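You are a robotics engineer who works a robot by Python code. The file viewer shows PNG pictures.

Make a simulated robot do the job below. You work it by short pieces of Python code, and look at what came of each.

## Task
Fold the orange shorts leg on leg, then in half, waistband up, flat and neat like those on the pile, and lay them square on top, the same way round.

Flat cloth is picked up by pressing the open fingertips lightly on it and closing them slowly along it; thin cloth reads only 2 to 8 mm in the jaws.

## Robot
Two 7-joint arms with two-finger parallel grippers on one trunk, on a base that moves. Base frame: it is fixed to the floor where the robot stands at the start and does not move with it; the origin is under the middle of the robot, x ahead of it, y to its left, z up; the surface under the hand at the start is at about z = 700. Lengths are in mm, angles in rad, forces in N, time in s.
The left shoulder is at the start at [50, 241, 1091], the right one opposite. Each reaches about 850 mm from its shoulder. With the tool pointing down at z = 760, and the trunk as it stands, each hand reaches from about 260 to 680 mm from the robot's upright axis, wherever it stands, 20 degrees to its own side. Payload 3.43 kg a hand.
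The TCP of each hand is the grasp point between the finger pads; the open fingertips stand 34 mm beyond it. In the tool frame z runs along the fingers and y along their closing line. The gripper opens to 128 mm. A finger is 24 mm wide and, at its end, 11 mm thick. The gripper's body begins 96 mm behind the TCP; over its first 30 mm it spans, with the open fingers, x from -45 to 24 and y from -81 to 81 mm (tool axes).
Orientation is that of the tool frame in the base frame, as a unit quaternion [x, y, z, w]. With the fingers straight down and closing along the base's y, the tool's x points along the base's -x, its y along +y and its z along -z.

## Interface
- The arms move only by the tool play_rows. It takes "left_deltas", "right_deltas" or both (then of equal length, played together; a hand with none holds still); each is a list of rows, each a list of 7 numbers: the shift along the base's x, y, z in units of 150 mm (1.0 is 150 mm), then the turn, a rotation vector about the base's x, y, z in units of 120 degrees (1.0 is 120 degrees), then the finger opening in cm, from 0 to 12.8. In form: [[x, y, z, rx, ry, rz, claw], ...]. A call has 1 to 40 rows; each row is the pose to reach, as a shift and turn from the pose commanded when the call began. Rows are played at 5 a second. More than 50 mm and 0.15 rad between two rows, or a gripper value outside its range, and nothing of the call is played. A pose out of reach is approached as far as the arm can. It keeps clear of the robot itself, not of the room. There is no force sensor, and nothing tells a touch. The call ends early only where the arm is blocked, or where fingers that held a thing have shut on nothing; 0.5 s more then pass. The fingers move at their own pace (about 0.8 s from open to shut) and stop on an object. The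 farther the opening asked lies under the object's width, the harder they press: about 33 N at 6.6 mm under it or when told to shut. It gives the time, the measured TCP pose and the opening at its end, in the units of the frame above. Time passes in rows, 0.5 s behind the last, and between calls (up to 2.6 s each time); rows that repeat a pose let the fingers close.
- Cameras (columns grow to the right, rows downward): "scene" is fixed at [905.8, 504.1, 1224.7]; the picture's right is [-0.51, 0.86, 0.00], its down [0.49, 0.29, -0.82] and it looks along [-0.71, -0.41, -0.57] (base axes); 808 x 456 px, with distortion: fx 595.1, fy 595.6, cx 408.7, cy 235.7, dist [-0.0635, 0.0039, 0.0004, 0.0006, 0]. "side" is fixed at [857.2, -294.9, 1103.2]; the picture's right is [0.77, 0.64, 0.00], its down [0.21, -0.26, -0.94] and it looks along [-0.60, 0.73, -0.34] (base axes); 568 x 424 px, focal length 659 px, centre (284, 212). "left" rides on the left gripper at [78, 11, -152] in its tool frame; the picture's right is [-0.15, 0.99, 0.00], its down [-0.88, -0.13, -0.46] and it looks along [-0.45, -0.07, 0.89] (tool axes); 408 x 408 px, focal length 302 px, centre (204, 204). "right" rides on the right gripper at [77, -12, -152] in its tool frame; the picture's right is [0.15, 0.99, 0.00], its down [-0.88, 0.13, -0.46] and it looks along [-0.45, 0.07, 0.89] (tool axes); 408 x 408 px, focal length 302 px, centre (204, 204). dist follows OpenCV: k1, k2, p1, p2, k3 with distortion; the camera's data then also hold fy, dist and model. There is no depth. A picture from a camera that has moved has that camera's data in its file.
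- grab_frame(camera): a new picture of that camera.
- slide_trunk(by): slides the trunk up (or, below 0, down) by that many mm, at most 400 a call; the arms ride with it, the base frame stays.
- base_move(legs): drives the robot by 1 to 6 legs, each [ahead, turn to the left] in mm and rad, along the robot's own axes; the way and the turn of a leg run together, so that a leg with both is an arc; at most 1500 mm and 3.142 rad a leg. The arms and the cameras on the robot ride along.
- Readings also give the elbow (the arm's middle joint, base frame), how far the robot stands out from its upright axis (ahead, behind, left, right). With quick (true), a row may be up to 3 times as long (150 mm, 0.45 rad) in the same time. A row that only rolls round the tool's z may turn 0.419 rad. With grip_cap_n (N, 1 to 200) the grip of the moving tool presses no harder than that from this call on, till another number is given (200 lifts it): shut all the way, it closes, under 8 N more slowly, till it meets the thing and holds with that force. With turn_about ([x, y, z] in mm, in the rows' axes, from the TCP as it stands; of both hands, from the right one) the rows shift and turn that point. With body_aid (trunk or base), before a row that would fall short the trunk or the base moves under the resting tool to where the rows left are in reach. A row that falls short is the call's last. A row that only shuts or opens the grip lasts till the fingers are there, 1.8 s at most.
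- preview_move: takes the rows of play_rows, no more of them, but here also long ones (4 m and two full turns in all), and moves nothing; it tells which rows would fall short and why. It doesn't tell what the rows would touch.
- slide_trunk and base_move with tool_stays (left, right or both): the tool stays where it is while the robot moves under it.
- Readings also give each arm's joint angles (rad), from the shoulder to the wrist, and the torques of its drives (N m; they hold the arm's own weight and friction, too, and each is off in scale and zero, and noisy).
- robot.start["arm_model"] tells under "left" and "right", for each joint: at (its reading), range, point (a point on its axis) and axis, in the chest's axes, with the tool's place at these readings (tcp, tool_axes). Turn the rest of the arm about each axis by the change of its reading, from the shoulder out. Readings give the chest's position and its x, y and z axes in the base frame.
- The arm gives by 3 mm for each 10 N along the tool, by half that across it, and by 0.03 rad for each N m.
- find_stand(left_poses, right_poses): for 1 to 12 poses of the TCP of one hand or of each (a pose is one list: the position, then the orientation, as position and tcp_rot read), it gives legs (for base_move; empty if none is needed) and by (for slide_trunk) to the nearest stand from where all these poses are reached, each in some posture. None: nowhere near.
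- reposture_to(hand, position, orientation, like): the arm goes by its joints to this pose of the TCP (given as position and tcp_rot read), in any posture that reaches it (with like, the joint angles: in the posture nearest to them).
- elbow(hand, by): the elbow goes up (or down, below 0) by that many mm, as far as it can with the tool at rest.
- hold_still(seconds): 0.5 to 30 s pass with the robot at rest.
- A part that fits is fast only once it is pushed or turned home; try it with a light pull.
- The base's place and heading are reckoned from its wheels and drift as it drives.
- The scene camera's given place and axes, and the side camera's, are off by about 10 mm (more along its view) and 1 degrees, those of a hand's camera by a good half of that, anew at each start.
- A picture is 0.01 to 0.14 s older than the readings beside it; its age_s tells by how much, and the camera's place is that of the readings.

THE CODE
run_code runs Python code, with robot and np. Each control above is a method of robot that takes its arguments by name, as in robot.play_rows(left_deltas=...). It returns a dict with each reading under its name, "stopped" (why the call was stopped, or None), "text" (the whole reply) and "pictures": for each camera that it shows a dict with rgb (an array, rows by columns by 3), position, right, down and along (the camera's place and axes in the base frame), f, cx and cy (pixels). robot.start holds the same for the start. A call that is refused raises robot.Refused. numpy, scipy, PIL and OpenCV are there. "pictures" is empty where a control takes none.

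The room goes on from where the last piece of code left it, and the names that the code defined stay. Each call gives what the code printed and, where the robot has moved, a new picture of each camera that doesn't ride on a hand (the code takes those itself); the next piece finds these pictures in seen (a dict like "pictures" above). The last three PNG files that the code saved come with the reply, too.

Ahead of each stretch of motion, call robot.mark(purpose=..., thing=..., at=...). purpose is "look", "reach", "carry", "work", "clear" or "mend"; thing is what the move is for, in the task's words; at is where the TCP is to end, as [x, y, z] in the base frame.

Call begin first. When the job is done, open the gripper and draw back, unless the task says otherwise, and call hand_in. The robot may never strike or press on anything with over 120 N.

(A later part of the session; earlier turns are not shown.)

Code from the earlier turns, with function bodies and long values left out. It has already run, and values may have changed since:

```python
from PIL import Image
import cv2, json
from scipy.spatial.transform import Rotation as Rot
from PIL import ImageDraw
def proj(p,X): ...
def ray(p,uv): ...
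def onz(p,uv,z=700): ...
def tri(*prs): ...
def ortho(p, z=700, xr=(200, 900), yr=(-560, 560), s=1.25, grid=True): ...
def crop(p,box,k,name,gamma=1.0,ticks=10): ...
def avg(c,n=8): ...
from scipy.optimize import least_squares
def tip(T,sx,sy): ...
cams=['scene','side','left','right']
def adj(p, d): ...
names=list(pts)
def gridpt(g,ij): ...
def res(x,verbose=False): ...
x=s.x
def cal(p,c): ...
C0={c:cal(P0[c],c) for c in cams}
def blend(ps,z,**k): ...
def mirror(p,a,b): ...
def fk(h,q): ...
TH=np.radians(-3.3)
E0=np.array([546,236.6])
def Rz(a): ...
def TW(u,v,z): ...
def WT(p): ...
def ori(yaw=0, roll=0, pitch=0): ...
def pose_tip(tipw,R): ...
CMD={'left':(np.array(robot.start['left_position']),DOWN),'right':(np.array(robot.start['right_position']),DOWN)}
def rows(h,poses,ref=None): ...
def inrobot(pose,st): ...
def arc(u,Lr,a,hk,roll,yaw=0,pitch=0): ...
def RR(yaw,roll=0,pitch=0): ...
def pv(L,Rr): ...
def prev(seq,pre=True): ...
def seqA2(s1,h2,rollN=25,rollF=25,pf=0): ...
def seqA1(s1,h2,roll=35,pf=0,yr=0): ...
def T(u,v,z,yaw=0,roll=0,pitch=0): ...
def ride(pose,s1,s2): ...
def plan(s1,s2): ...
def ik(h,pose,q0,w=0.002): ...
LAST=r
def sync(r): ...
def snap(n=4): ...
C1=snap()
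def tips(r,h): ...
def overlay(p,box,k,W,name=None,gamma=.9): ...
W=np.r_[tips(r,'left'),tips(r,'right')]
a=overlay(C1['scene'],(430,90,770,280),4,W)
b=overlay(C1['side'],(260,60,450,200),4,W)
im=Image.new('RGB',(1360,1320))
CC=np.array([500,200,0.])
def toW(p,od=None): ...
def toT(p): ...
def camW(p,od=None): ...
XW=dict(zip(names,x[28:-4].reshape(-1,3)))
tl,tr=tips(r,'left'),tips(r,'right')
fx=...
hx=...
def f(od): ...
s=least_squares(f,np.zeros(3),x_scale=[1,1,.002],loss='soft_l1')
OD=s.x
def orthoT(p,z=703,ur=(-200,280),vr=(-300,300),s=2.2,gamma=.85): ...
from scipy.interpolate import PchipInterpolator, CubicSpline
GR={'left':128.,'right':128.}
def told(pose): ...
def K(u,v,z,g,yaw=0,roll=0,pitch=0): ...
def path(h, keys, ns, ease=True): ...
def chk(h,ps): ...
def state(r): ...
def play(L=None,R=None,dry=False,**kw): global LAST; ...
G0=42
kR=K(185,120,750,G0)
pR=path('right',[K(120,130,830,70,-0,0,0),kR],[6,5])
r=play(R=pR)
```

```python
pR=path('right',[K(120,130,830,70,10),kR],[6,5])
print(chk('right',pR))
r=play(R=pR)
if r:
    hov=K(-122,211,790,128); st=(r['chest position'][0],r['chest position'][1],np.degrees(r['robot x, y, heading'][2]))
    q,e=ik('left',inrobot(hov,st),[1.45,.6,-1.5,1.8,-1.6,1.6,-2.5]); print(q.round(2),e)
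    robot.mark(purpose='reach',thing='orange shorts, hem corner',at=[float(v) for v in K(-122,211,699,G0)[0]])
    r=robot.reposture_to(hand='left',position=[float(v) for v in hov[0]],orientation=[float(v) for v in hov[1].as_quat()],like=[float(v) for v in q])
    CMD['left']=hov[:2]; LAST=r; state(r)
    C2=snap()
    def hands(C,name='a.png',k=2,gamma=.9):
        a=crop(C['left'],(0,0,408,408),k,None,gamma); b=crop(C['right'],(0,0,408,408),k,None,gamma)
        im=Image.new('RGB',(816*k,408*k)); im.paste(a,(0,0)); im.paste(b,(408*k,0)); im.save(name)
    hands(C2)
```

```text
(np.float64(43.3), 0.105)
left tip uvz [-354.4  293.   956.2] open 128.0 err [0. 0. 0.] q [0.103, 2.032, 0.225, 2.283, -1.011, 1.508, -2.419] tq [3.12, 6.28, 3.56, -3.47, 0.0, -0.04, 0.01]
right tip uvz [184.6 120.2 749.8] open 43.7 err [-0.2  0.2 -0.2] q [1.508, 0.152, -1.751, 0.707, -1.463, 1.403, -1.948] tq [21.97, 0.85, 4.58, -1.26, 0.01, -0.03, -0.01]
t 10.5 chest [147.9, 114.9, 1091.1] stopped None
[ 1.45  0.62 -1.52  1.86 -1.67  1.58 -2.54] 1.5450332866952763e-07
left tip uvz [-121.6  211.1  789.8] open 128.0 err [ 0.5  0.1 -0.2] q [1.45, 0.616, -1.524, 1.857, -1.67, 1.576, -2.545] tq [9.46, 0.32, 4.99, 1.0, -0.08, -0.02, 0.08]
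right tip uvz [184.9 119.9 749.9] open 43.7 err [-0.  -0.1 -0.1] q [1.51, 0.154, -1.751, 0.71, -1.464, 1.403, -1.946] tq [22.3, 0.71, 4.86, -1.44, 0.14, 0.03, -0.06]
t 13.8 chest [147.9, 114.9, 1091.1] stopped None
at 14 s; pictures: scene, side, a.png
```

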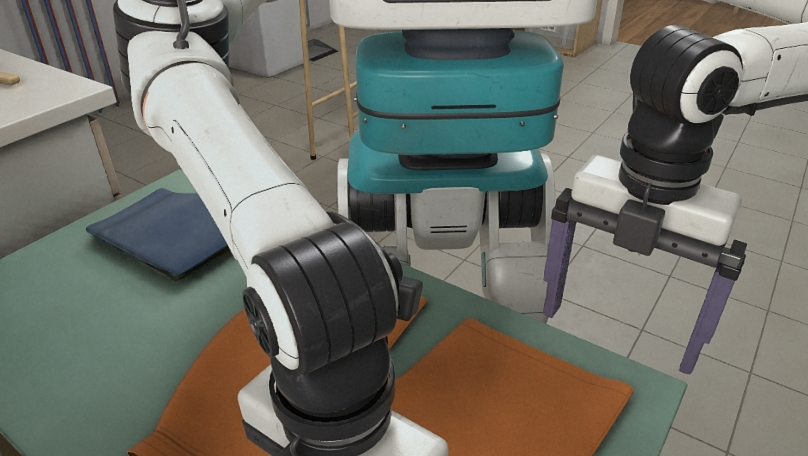

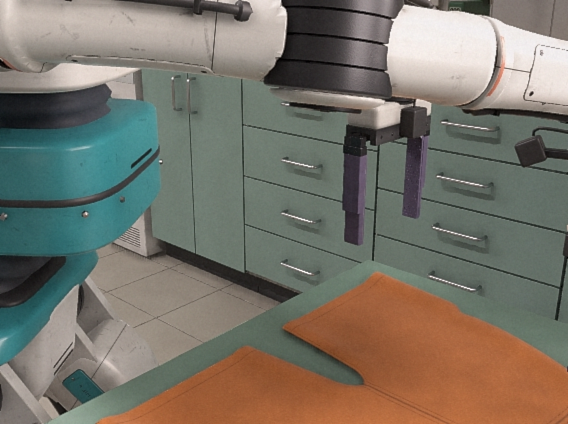

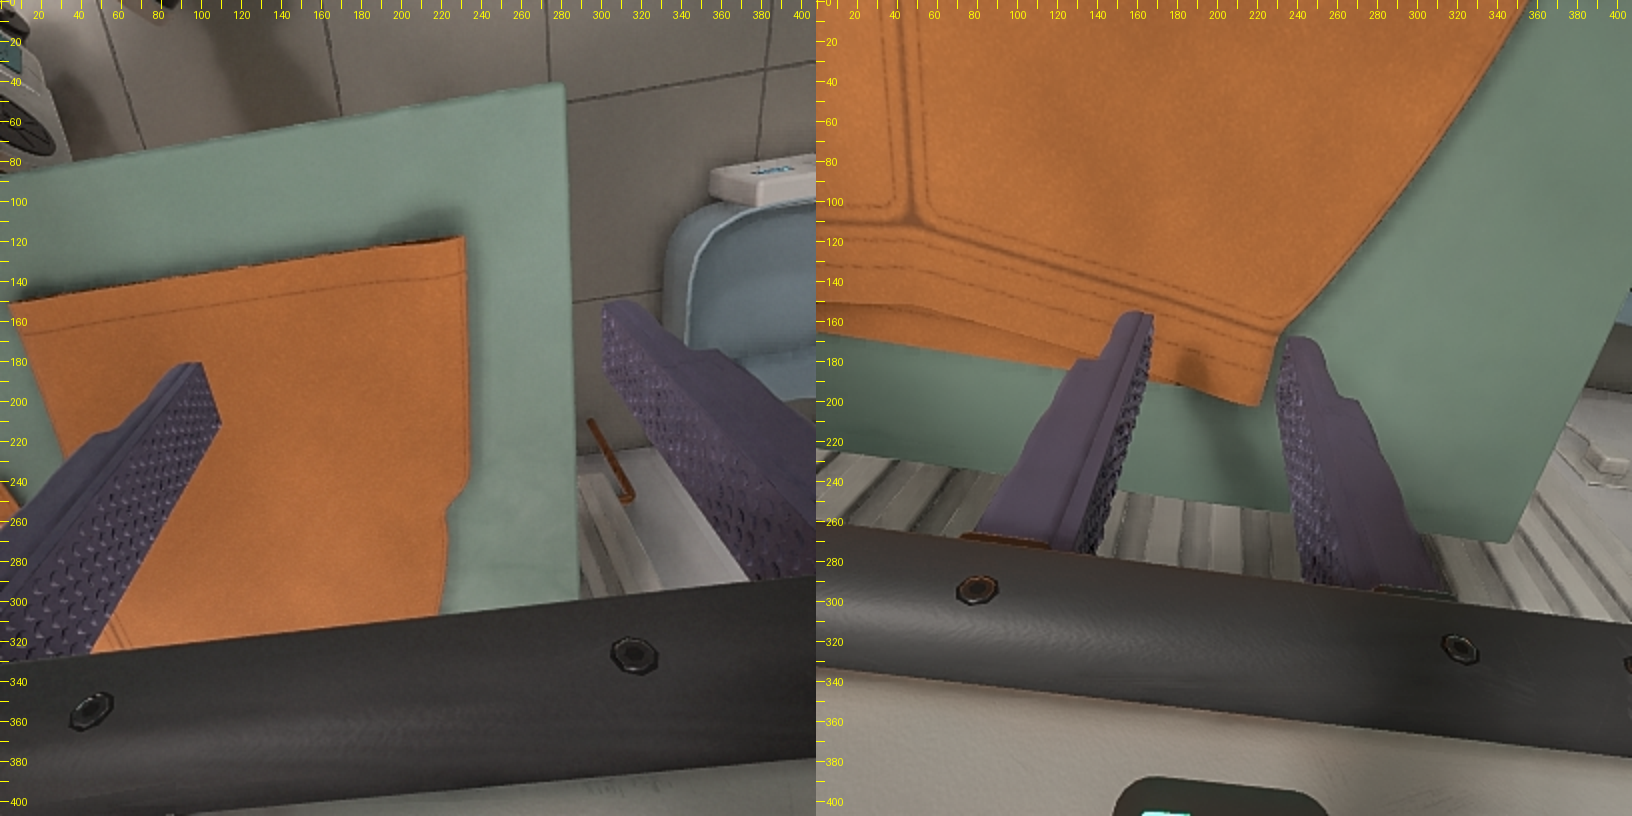

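```python
a=orthoT(camW(C2['left']),703,ur=(-210,30),vr=(60,300),s=3.2); b=orthoT(camW(C2['right']),703,ur=(50,290),vr=(-20,220),s=3.2)
im=Image.new('RGB',(a.width*2,a.height)); im.paste(a,(0,0)); im.paste(b,(a.width,0)); im.save('o1.png')
# table corner T1 from several views
print(tri((camW(C2['left']),(281.5,40.5)),(C0['scene'],(686.8,383.5)),(C0['side'],(368.8,258.8)),(C0['left'],(345.5,142.5))))
pj=proj(camW(C1['right']),TW(*[280-248/2.2,300-660/2.2],703))[0]
print('seam junction',tri((camW(C1['right']),pj),(camW(C2['right']),(47.5,111.5)),(C0['right'],(291,293.5))))
crop(C2['side'],(480,100,568,200),8,'b.png')
```

```text
(array([368.7182018 , 534.53926029, 698.25354458]), [0.8, 0.3, 1.1, 0.3])
seam junction (array([711.51354355, 227.58612855, 706.75392687]), [0.9, 1.3, 0.6])
at 14 s; pictures: o1.png, b.png
```

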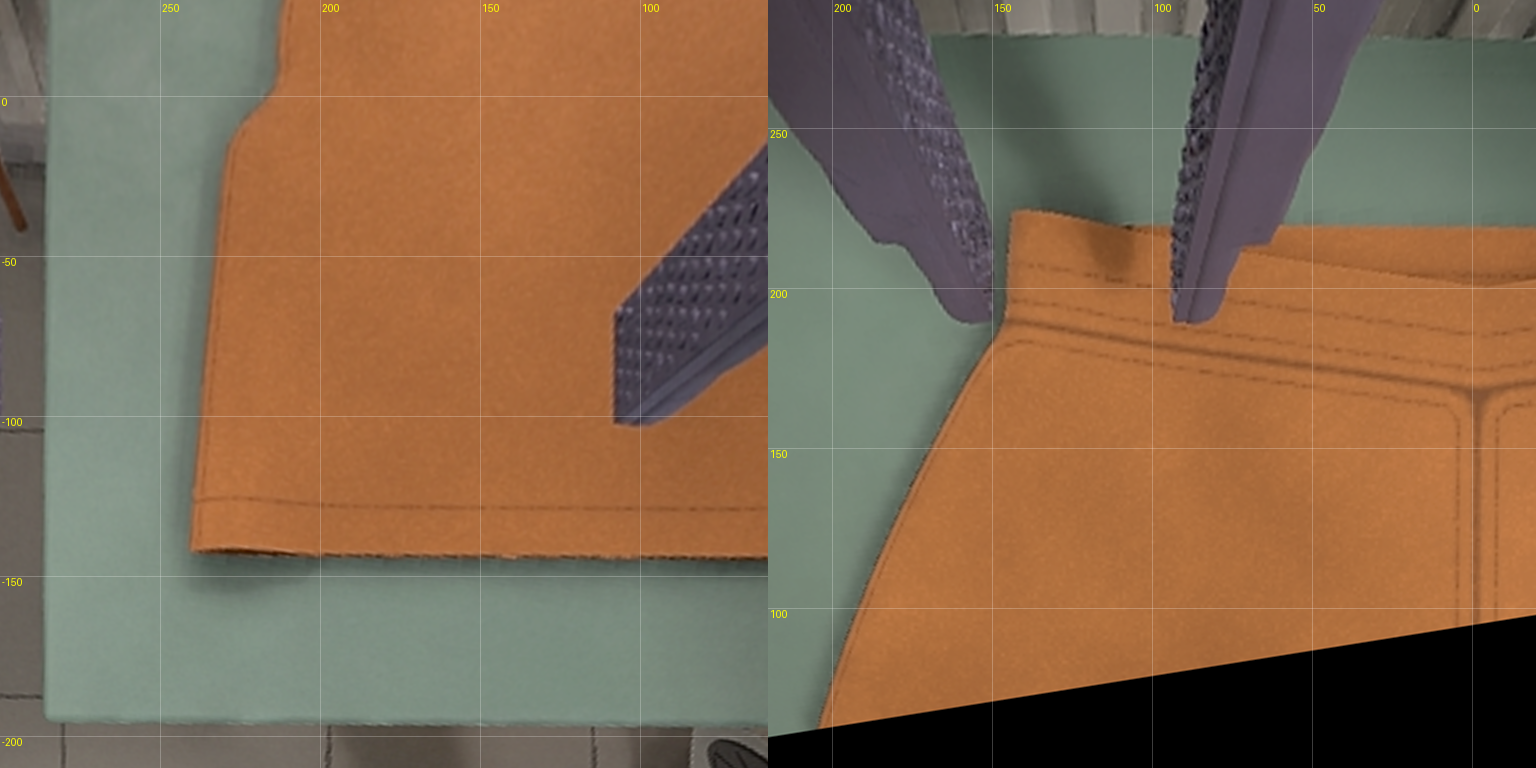

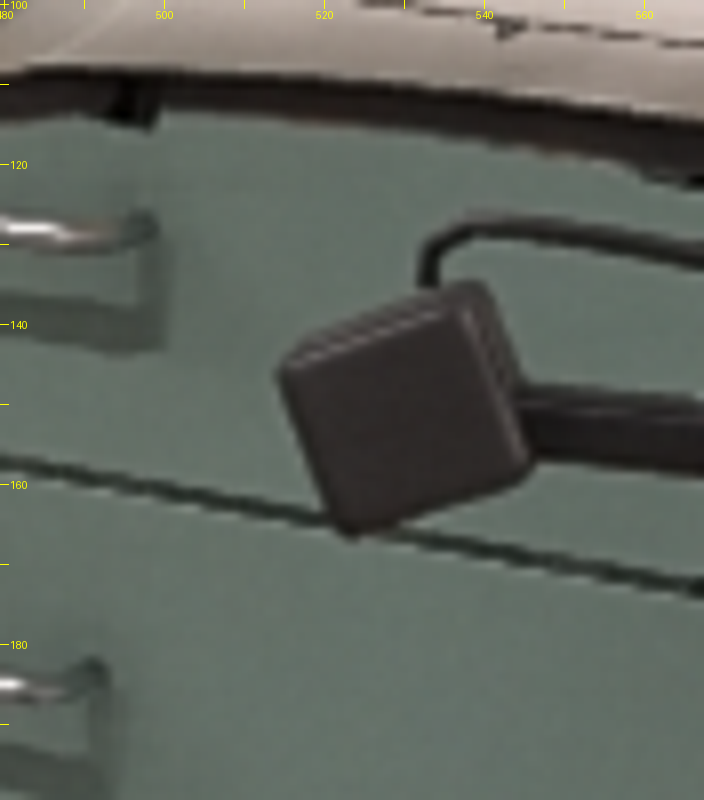

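```python
robot.mark(purpose='reach',thing='orange shorts, left side at hem and waist',at=[float(v) for v in K(-122,211,699,G0)[0]])
pL=path('left',[K(-122,211,725,G0),K(-122,211,699,G0)],[5,5])
pR=path('right',[K(185,119,722,G0),K(185,119,699,G0)],[5,5])
r=play(pL,pR)
C3=snap(); hands(C3)
```

```text
left tip uvz [-122.1  211.   702.2] open 41.4 err [-0.   0.1  3.2] q [1.302, 0.592, -1.616, 1.782, -1.827, 1.431, -2.571] tq [7.63, -0.65, 3.36, 0.47, 0.01, -0.23, 0.01]
right tip uvz [185.6 119.  703. ] open 41.1 err [ 0.6 -0.   4. ] q [1.422, 0.106, -1.763, 0.607, -1.484, 1.335, -1.995] tq [17.82, 0.14, 3.26, -0.5, 0.23, -0.2, -0.01]
t 16.3 chest [147.1, 114.4, 1091.2] stopped None
at 16 s; pictures: scene, side, a.png
```

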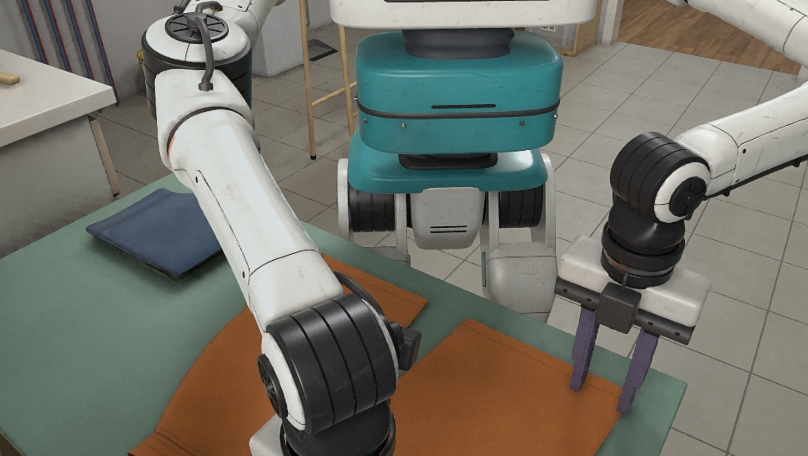

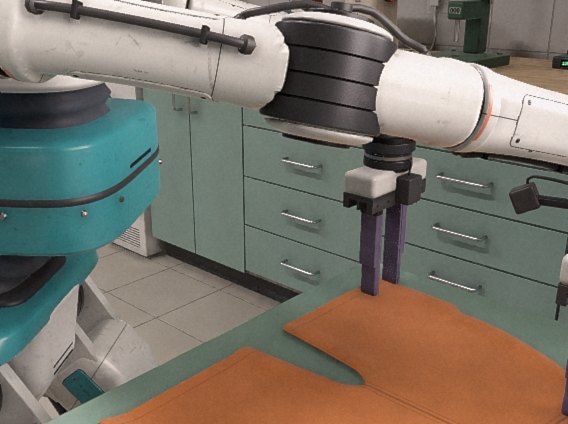

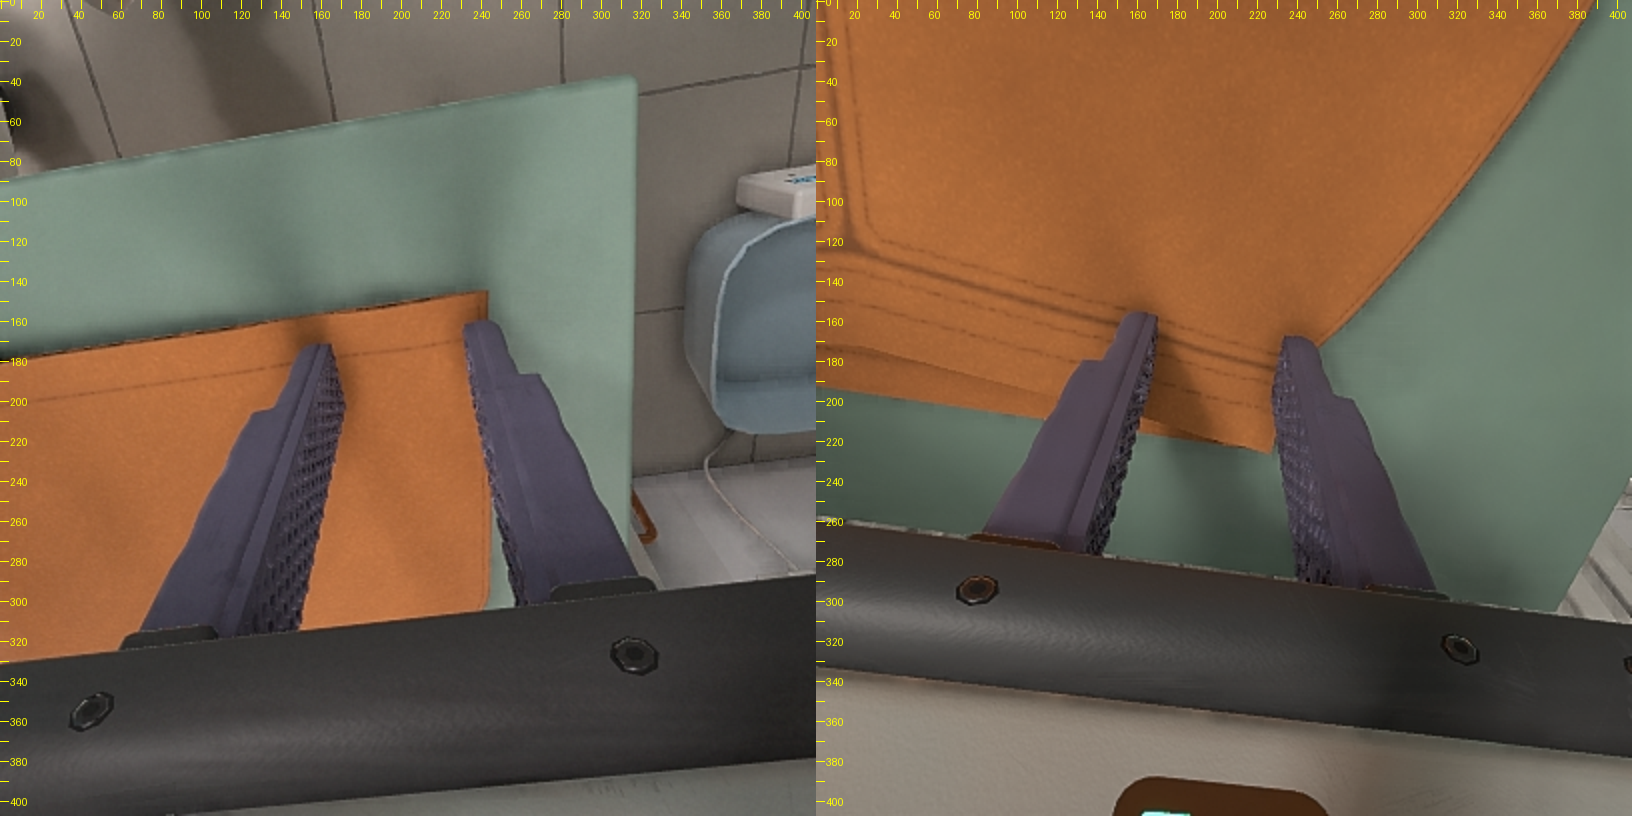

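```python
robot.mark(purpose='work',thing='orange shorts, pinch the left side',at=[float(v) for v in K(-122,193,699,0)[0]])
gs=[37,32,27,22,17,12,6,0,0,0]
def lag(i): 
    g=([42]+gs)[i]; return min((42-g)/2,18)
pL=[K(-122,211-lag(i),699.5,g) for i,g in enumerate(gs)]
pR=[K(185,119-lag(i),700,g) for i,g in enumerate(gs)]
r=play(pL,pR)
C4=snap(); hands(C4)
crop(C4['scene'],(540,320,700,456),6,'b.png',.8)
```

```text
left tip uvz [-120.9  194.3  702.7] open 4.2 err [0.9 1.3 3.2] q [1.299, 0.565, -1.62, 1.812, -1.845, 1.436, -2.513] tq [6.97, -0.81, 3.2, 1.09, 0.41, -0.07, 0.01]
right tip uvz [184.  103.8 703.6] open 6.9 err [-0.8  2.7  3.6] q [1.438, 0.202, -1.772, 0.77, -1.496, 1.314, -1.936] tq [16.65, 1.66, 2.42, -1.34, -0.29, 0.43, 0.02]
t 18.4 chest [147.2, 114.6, 1091.1] stopped None
at 18 s; pictures: scene, side, a.png, b.png
```

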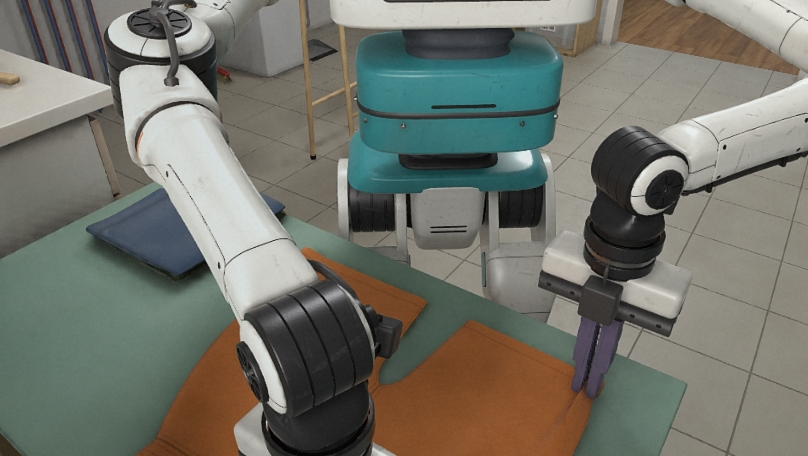

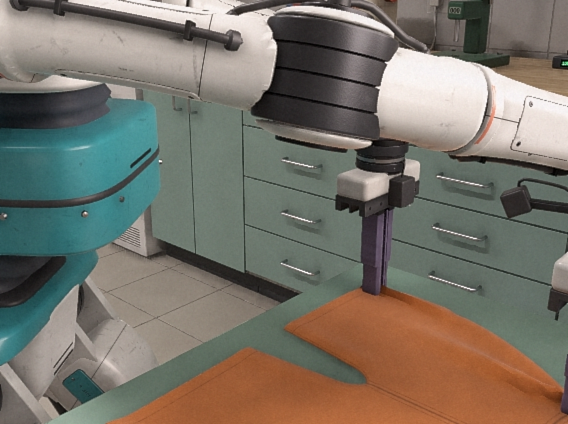

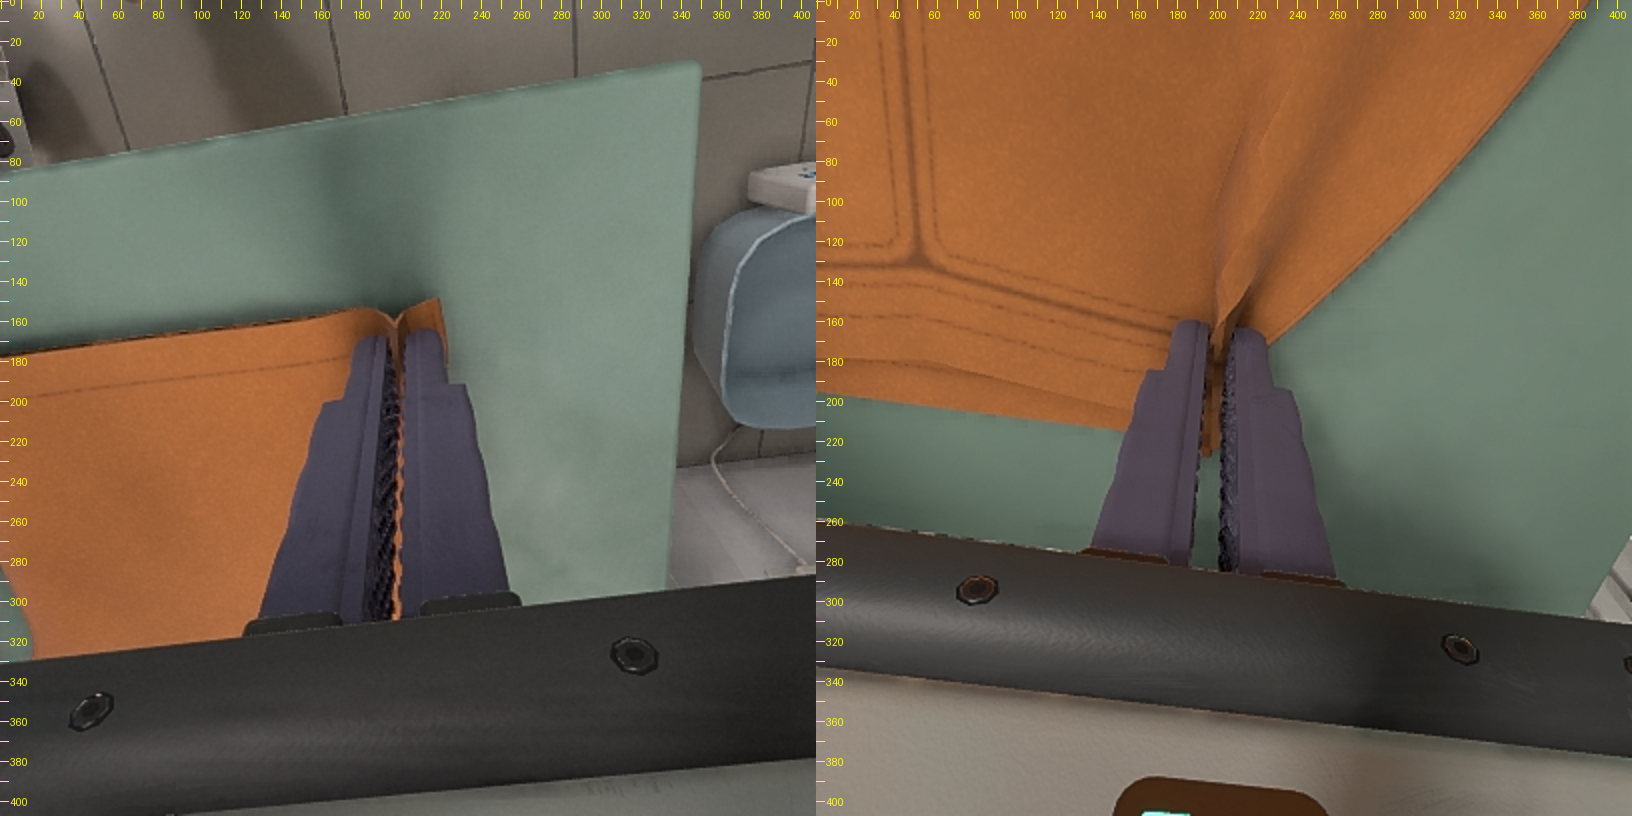

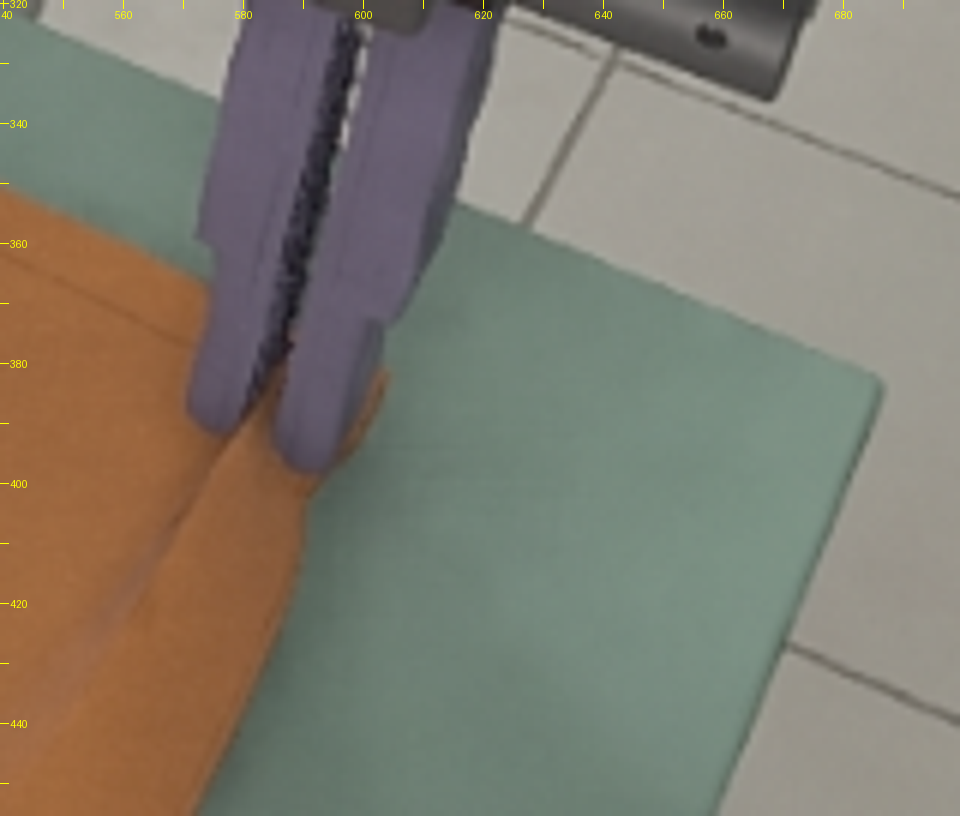

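```python
robot.mark(purpose='work',thing='orange shorts, fold leg on leg',at=[float(v) for v in K(185,-92,718,0,0,35)[0]])
ns=[6,6,5,5]
pL=path('left',[K(-117,152,795,0,0,0),K(-107,62,862,0,0,0),K(-95,-12,858,0,0,0),K(-86,-48,835,0,0,0)],ns)
pR=path('right',[K(185,78,745,0,0,4),K(185,10,783,0,0,14),K(185,-58,757,0,0,27),K(185,-92,718,0,0,35)],ns)
print(chk('left',pL),chk('right',pR))
r=play(pL,pR)
if r: C5=snap(); hands(C5)
```

```text
(np.float64(22.9), 0.0) (np.float64(17.9), 0.05)
left tip uvz [-85.9 -47.7 834.6] open 3.7 err [ 0.1  0.4 -0.4] q [1.52, -0.091, -1.506, 1.728, -1.607, 1.644, -1.965] tq [7.83, -0.7, 4.84, 0.12, -0.08, -0.03, 0.06]
right tip uvz [185.2 -92.1 718.4] open 6.2 err [ 0.2 -0.1  0.4] q [1.237, 1.29, -1.676, 1.728, -1.312, 0.653, -2.295] tq [11.46, 3.2, 7.25, 0.72, 0.29, -0.35, 0.03]
t 23.1 chest [147.9, 114.9, 1096.5] stopped None
at 23 s; pictures: scene, side, a.png
```

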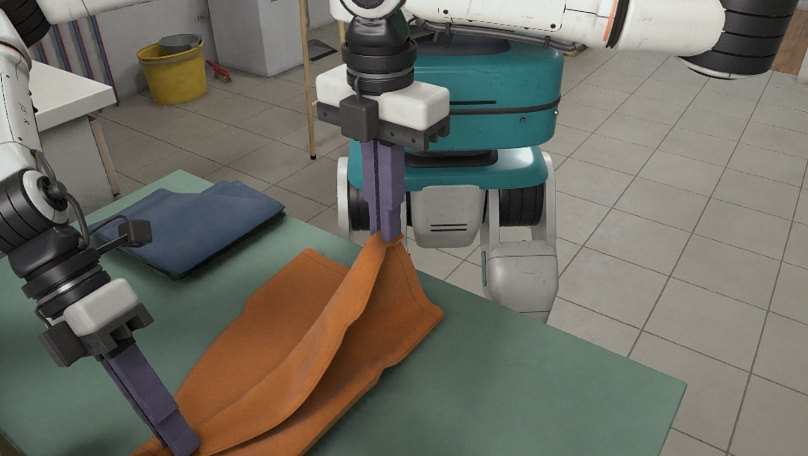

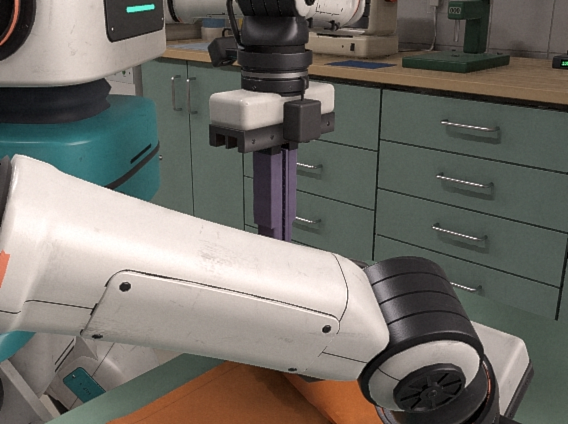

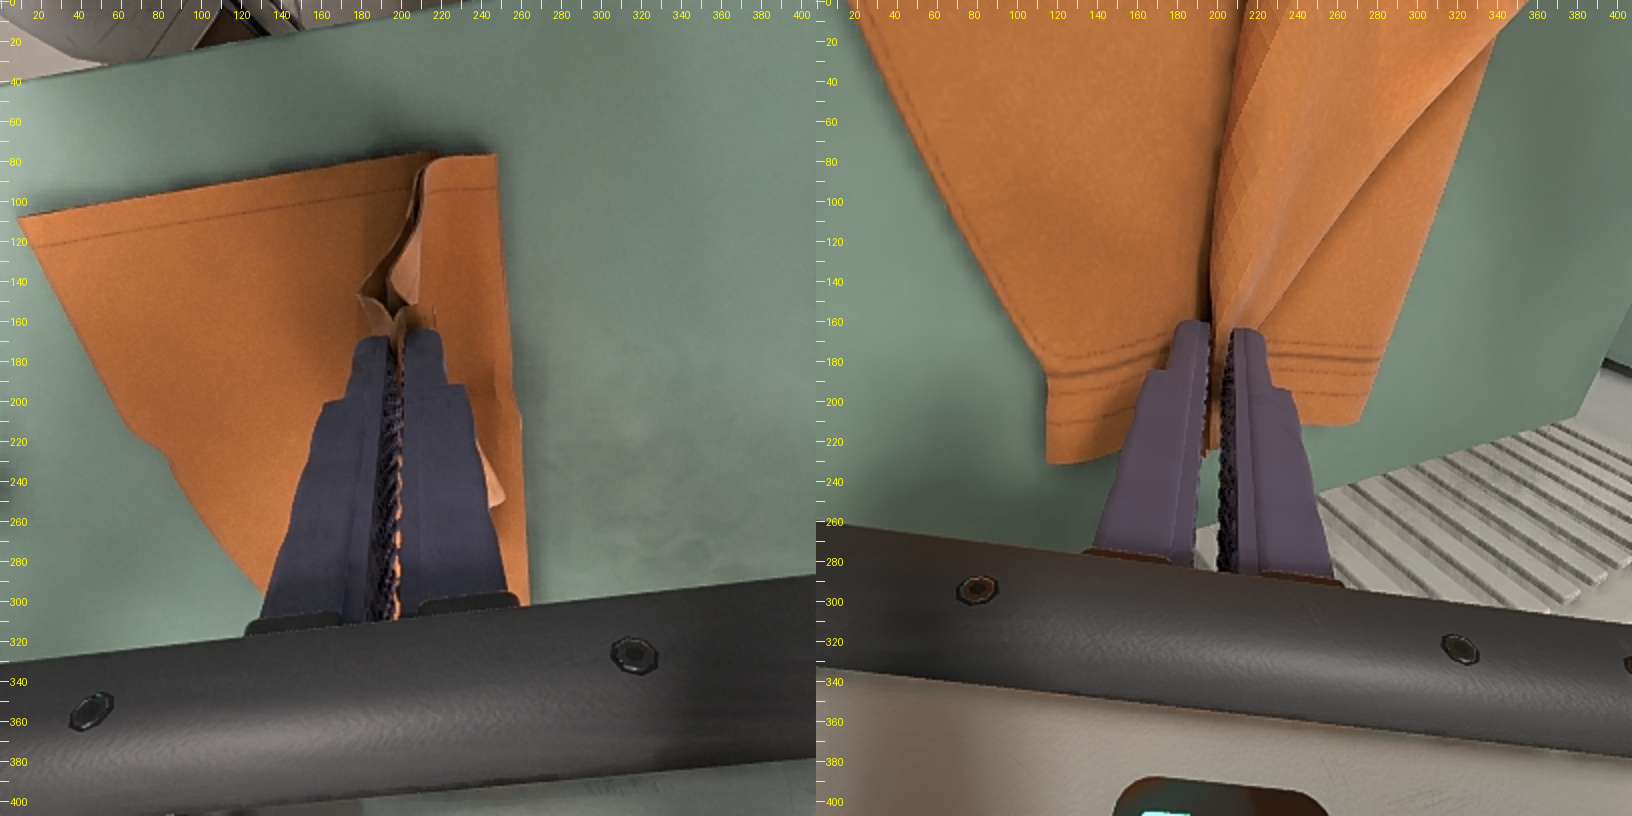

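```python
a=orthoT(camW(C5['right']),705,ur=(30,270),vr=(-220,60),s=2.8); b=orthoT(C5['scene'],705,ur=(-180,240),vr=(-270,80),s=2.2)
im=Image.new('RGB',(a.width+b.width,b.height)); im.paste(a,(0,0)); im.paste(b,(a.width,0)); im.save('o1.png')
crop(C5['scene'],(120,220,470,456),4,'b.png',.75)
```

```text
at 23 s; pictures: o1.png, b.png
```

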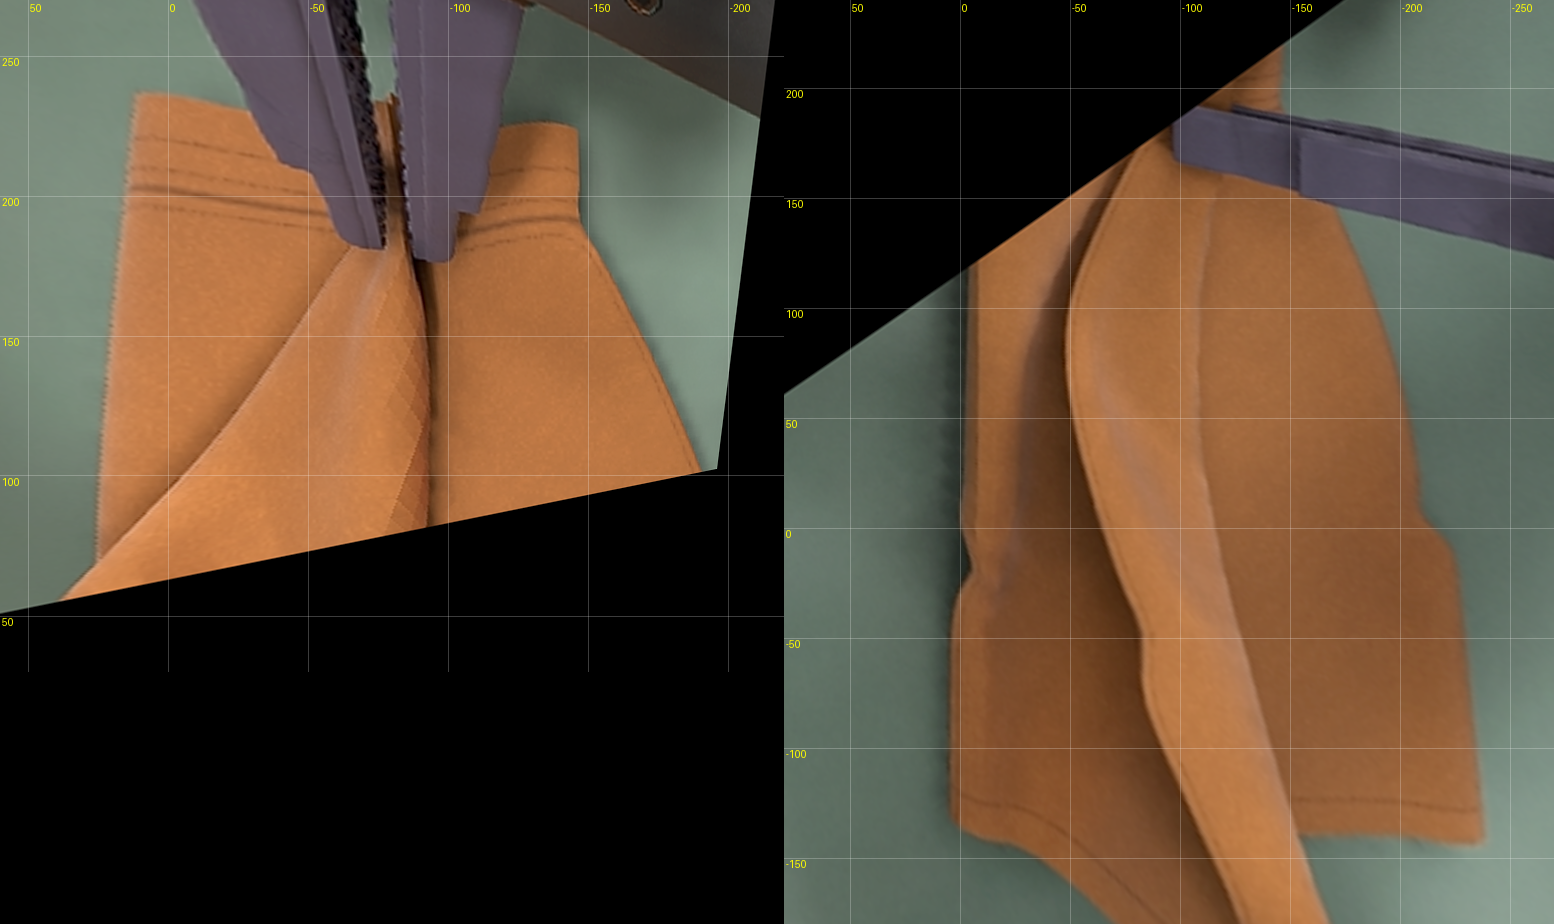

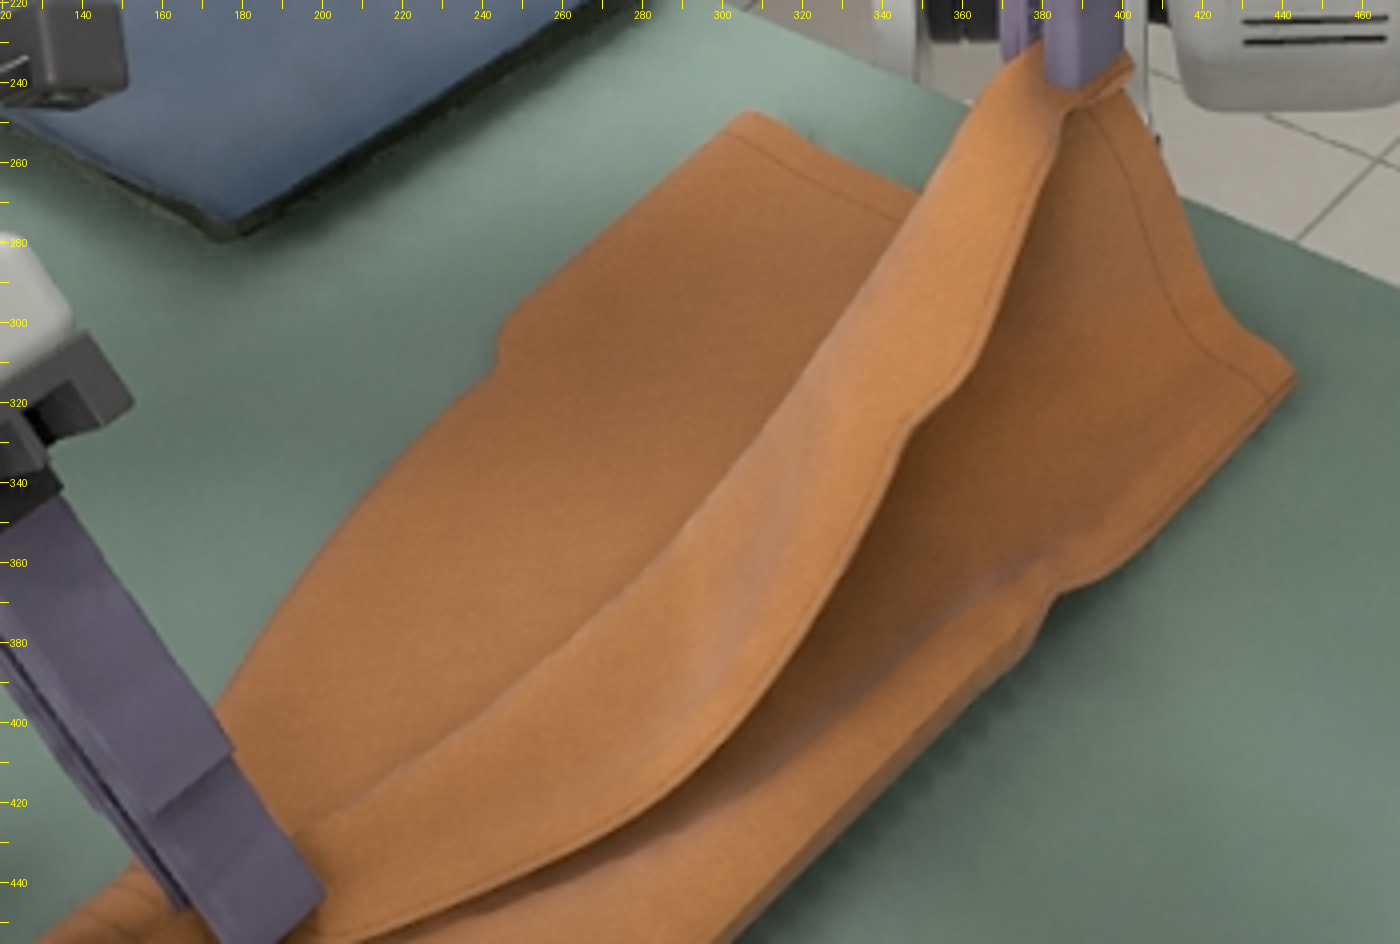

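```python
robot.mark(purpose='work',thing='orange shorts, waist corner on waist corner',at=[float(v) for v in K(191,-96,716,0,0,35)[0]])
r=play(R=path('right',[K(191,-96,716,0,0,35)],[3]))
robot.mark(purpose='clear',thing='orange shorts, waist corner',at=[float(v) for v in K(150,-190,800,60,-15,15)[0]])
c,s_=np.cos(np.radians(35)),np.sin(np.radians(35))
pR=[K(191,-96+c*d,716+s_*d,g,0,35) for d,g in[(0,16),(4,28),(10,38),(15,42),(17,42)]]
CM,G_=CMD['right'],GR['right']; CMD['right'],GR['right']=pR[-1][:2],42
pR+=path('right',[K(189,-135,730,42,0,35),K(180,-175,755,48,-4,30),K(150,-195,805,55,-15,15)],[4,3,4])
CMD['right'],GR['right']=CM,G_
print(chk('right',pR))
r=play(R=pR)
if r: C6=snap(); hands(C6)
```

```text
left tip uvz [-85.9 -47.5 834.7] open 3.7 err [ 0.1  0.6 -0.3] q [1.52, -0.089, -1.504, 1.73, -1.607, 1.644, -1.965] tq [8.52, -0.57, 5.05, 0.1, 0.0, 0.0, 0.0]
right tip uvz [190.9 -96.5 716.1] open 6.2 err [-0.1 -0.4  0.1] q [1.23, 1.288, -1.669, 1.703, -1.285, 0.661, -2.335] tq [10.88, 3.41, 7.82, 0.04, 0.35, -0.39, -0.01]
t 24.2 chest [147.9, 114.9, 1096.5] stopped None
(np.float64(20.8), 0.108)
left tip uvz [-86.  -47.6 834.8] open 3.7 err [-0.   0.5 -0.2] q [1.52, -0.089, -1.504, 1.73, -1.607, 1.644, -1.965] tq [8.46, -0.3, 5.12, -0.2, -0.03, -0.04, 0.02]
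right tip uvz [ 150.5 -195.5  805.3] open 55.8 err [ 0.5 -0.5  0.3] q [1.388, 1.497, -1.48, 2.012, -1.513, 1.253, -1.744] tq [7.85, 1.45, 7.18, -0.59, 0.29, -0.26, -0.07]
t 28.3 chest [147.9, 114.9, 1096.5] stopped None
at 28 s; pictures: scene, side, a.png
```

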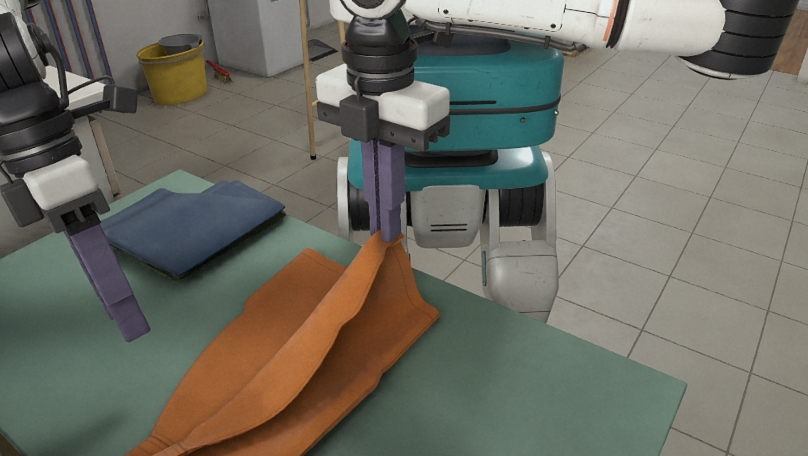

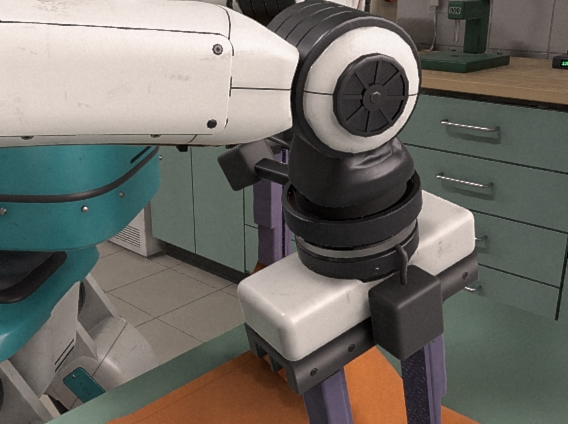

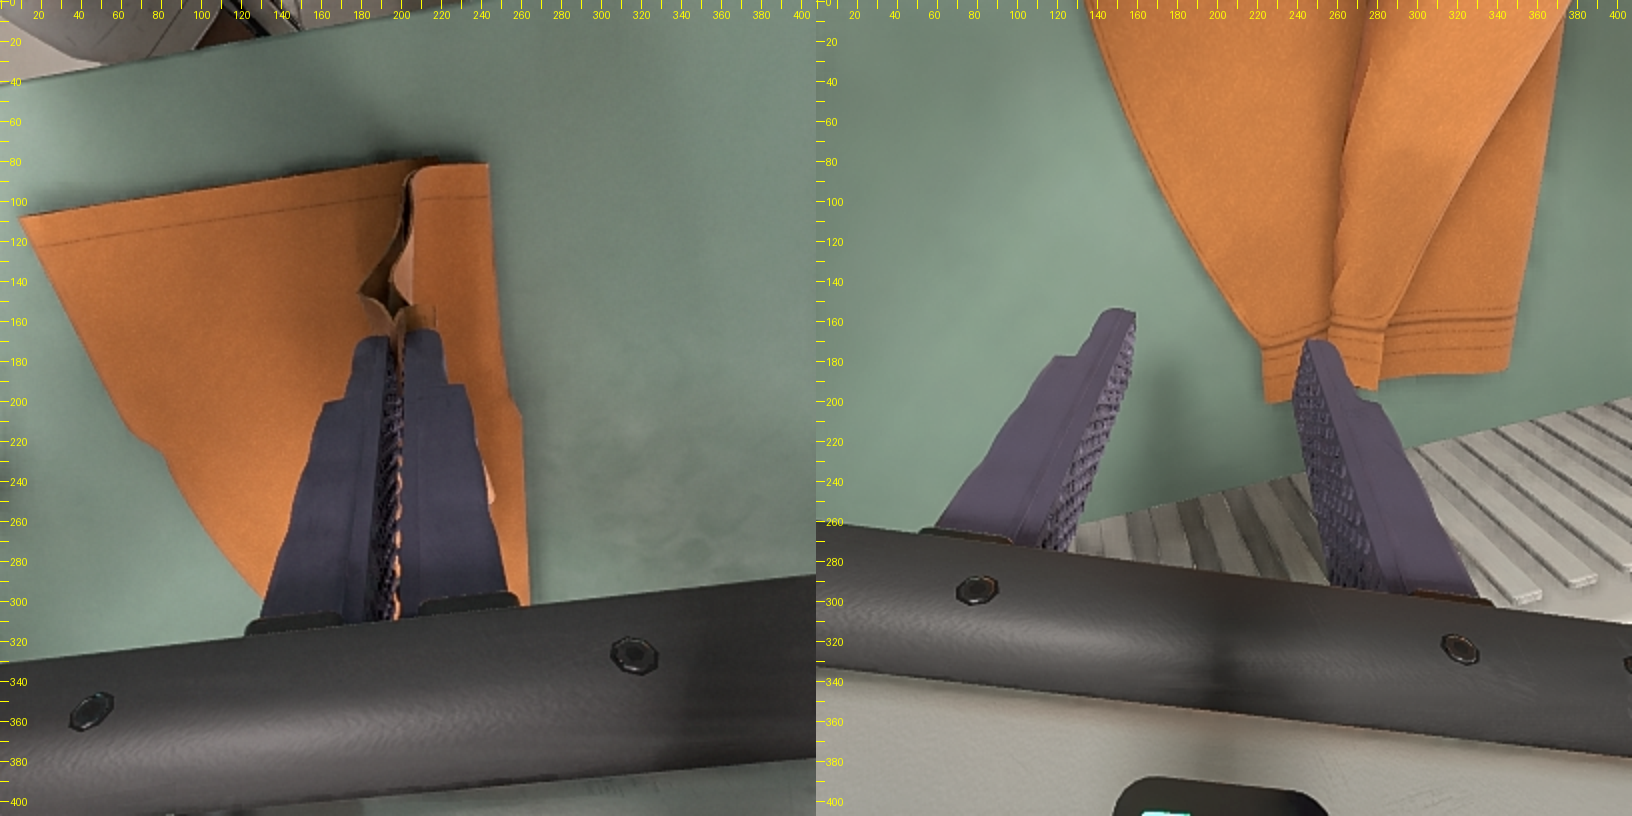

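```python
a=orthoT(camW(C6['right']),708,ur=(30,270),vr=(-220,60),s=2.8); b=orthoT(C6['scene'],708,ur=(-180,240),vr=(-270,80),s=2.2)
im=Image.new('RGB',(a.width+b.width,b.height)); im.paste(a,(0,0)); im.paste(b,(a.width,0)); im.save('o1.png')
crop(C6['scene'],(120,220,470,456),4,'b.png',.75)
crop(C6['right'],(200,0,408,220),5,'c.png',.9)
```

```text
at 28 s; pictures: o1.png, b.png, c.png
```

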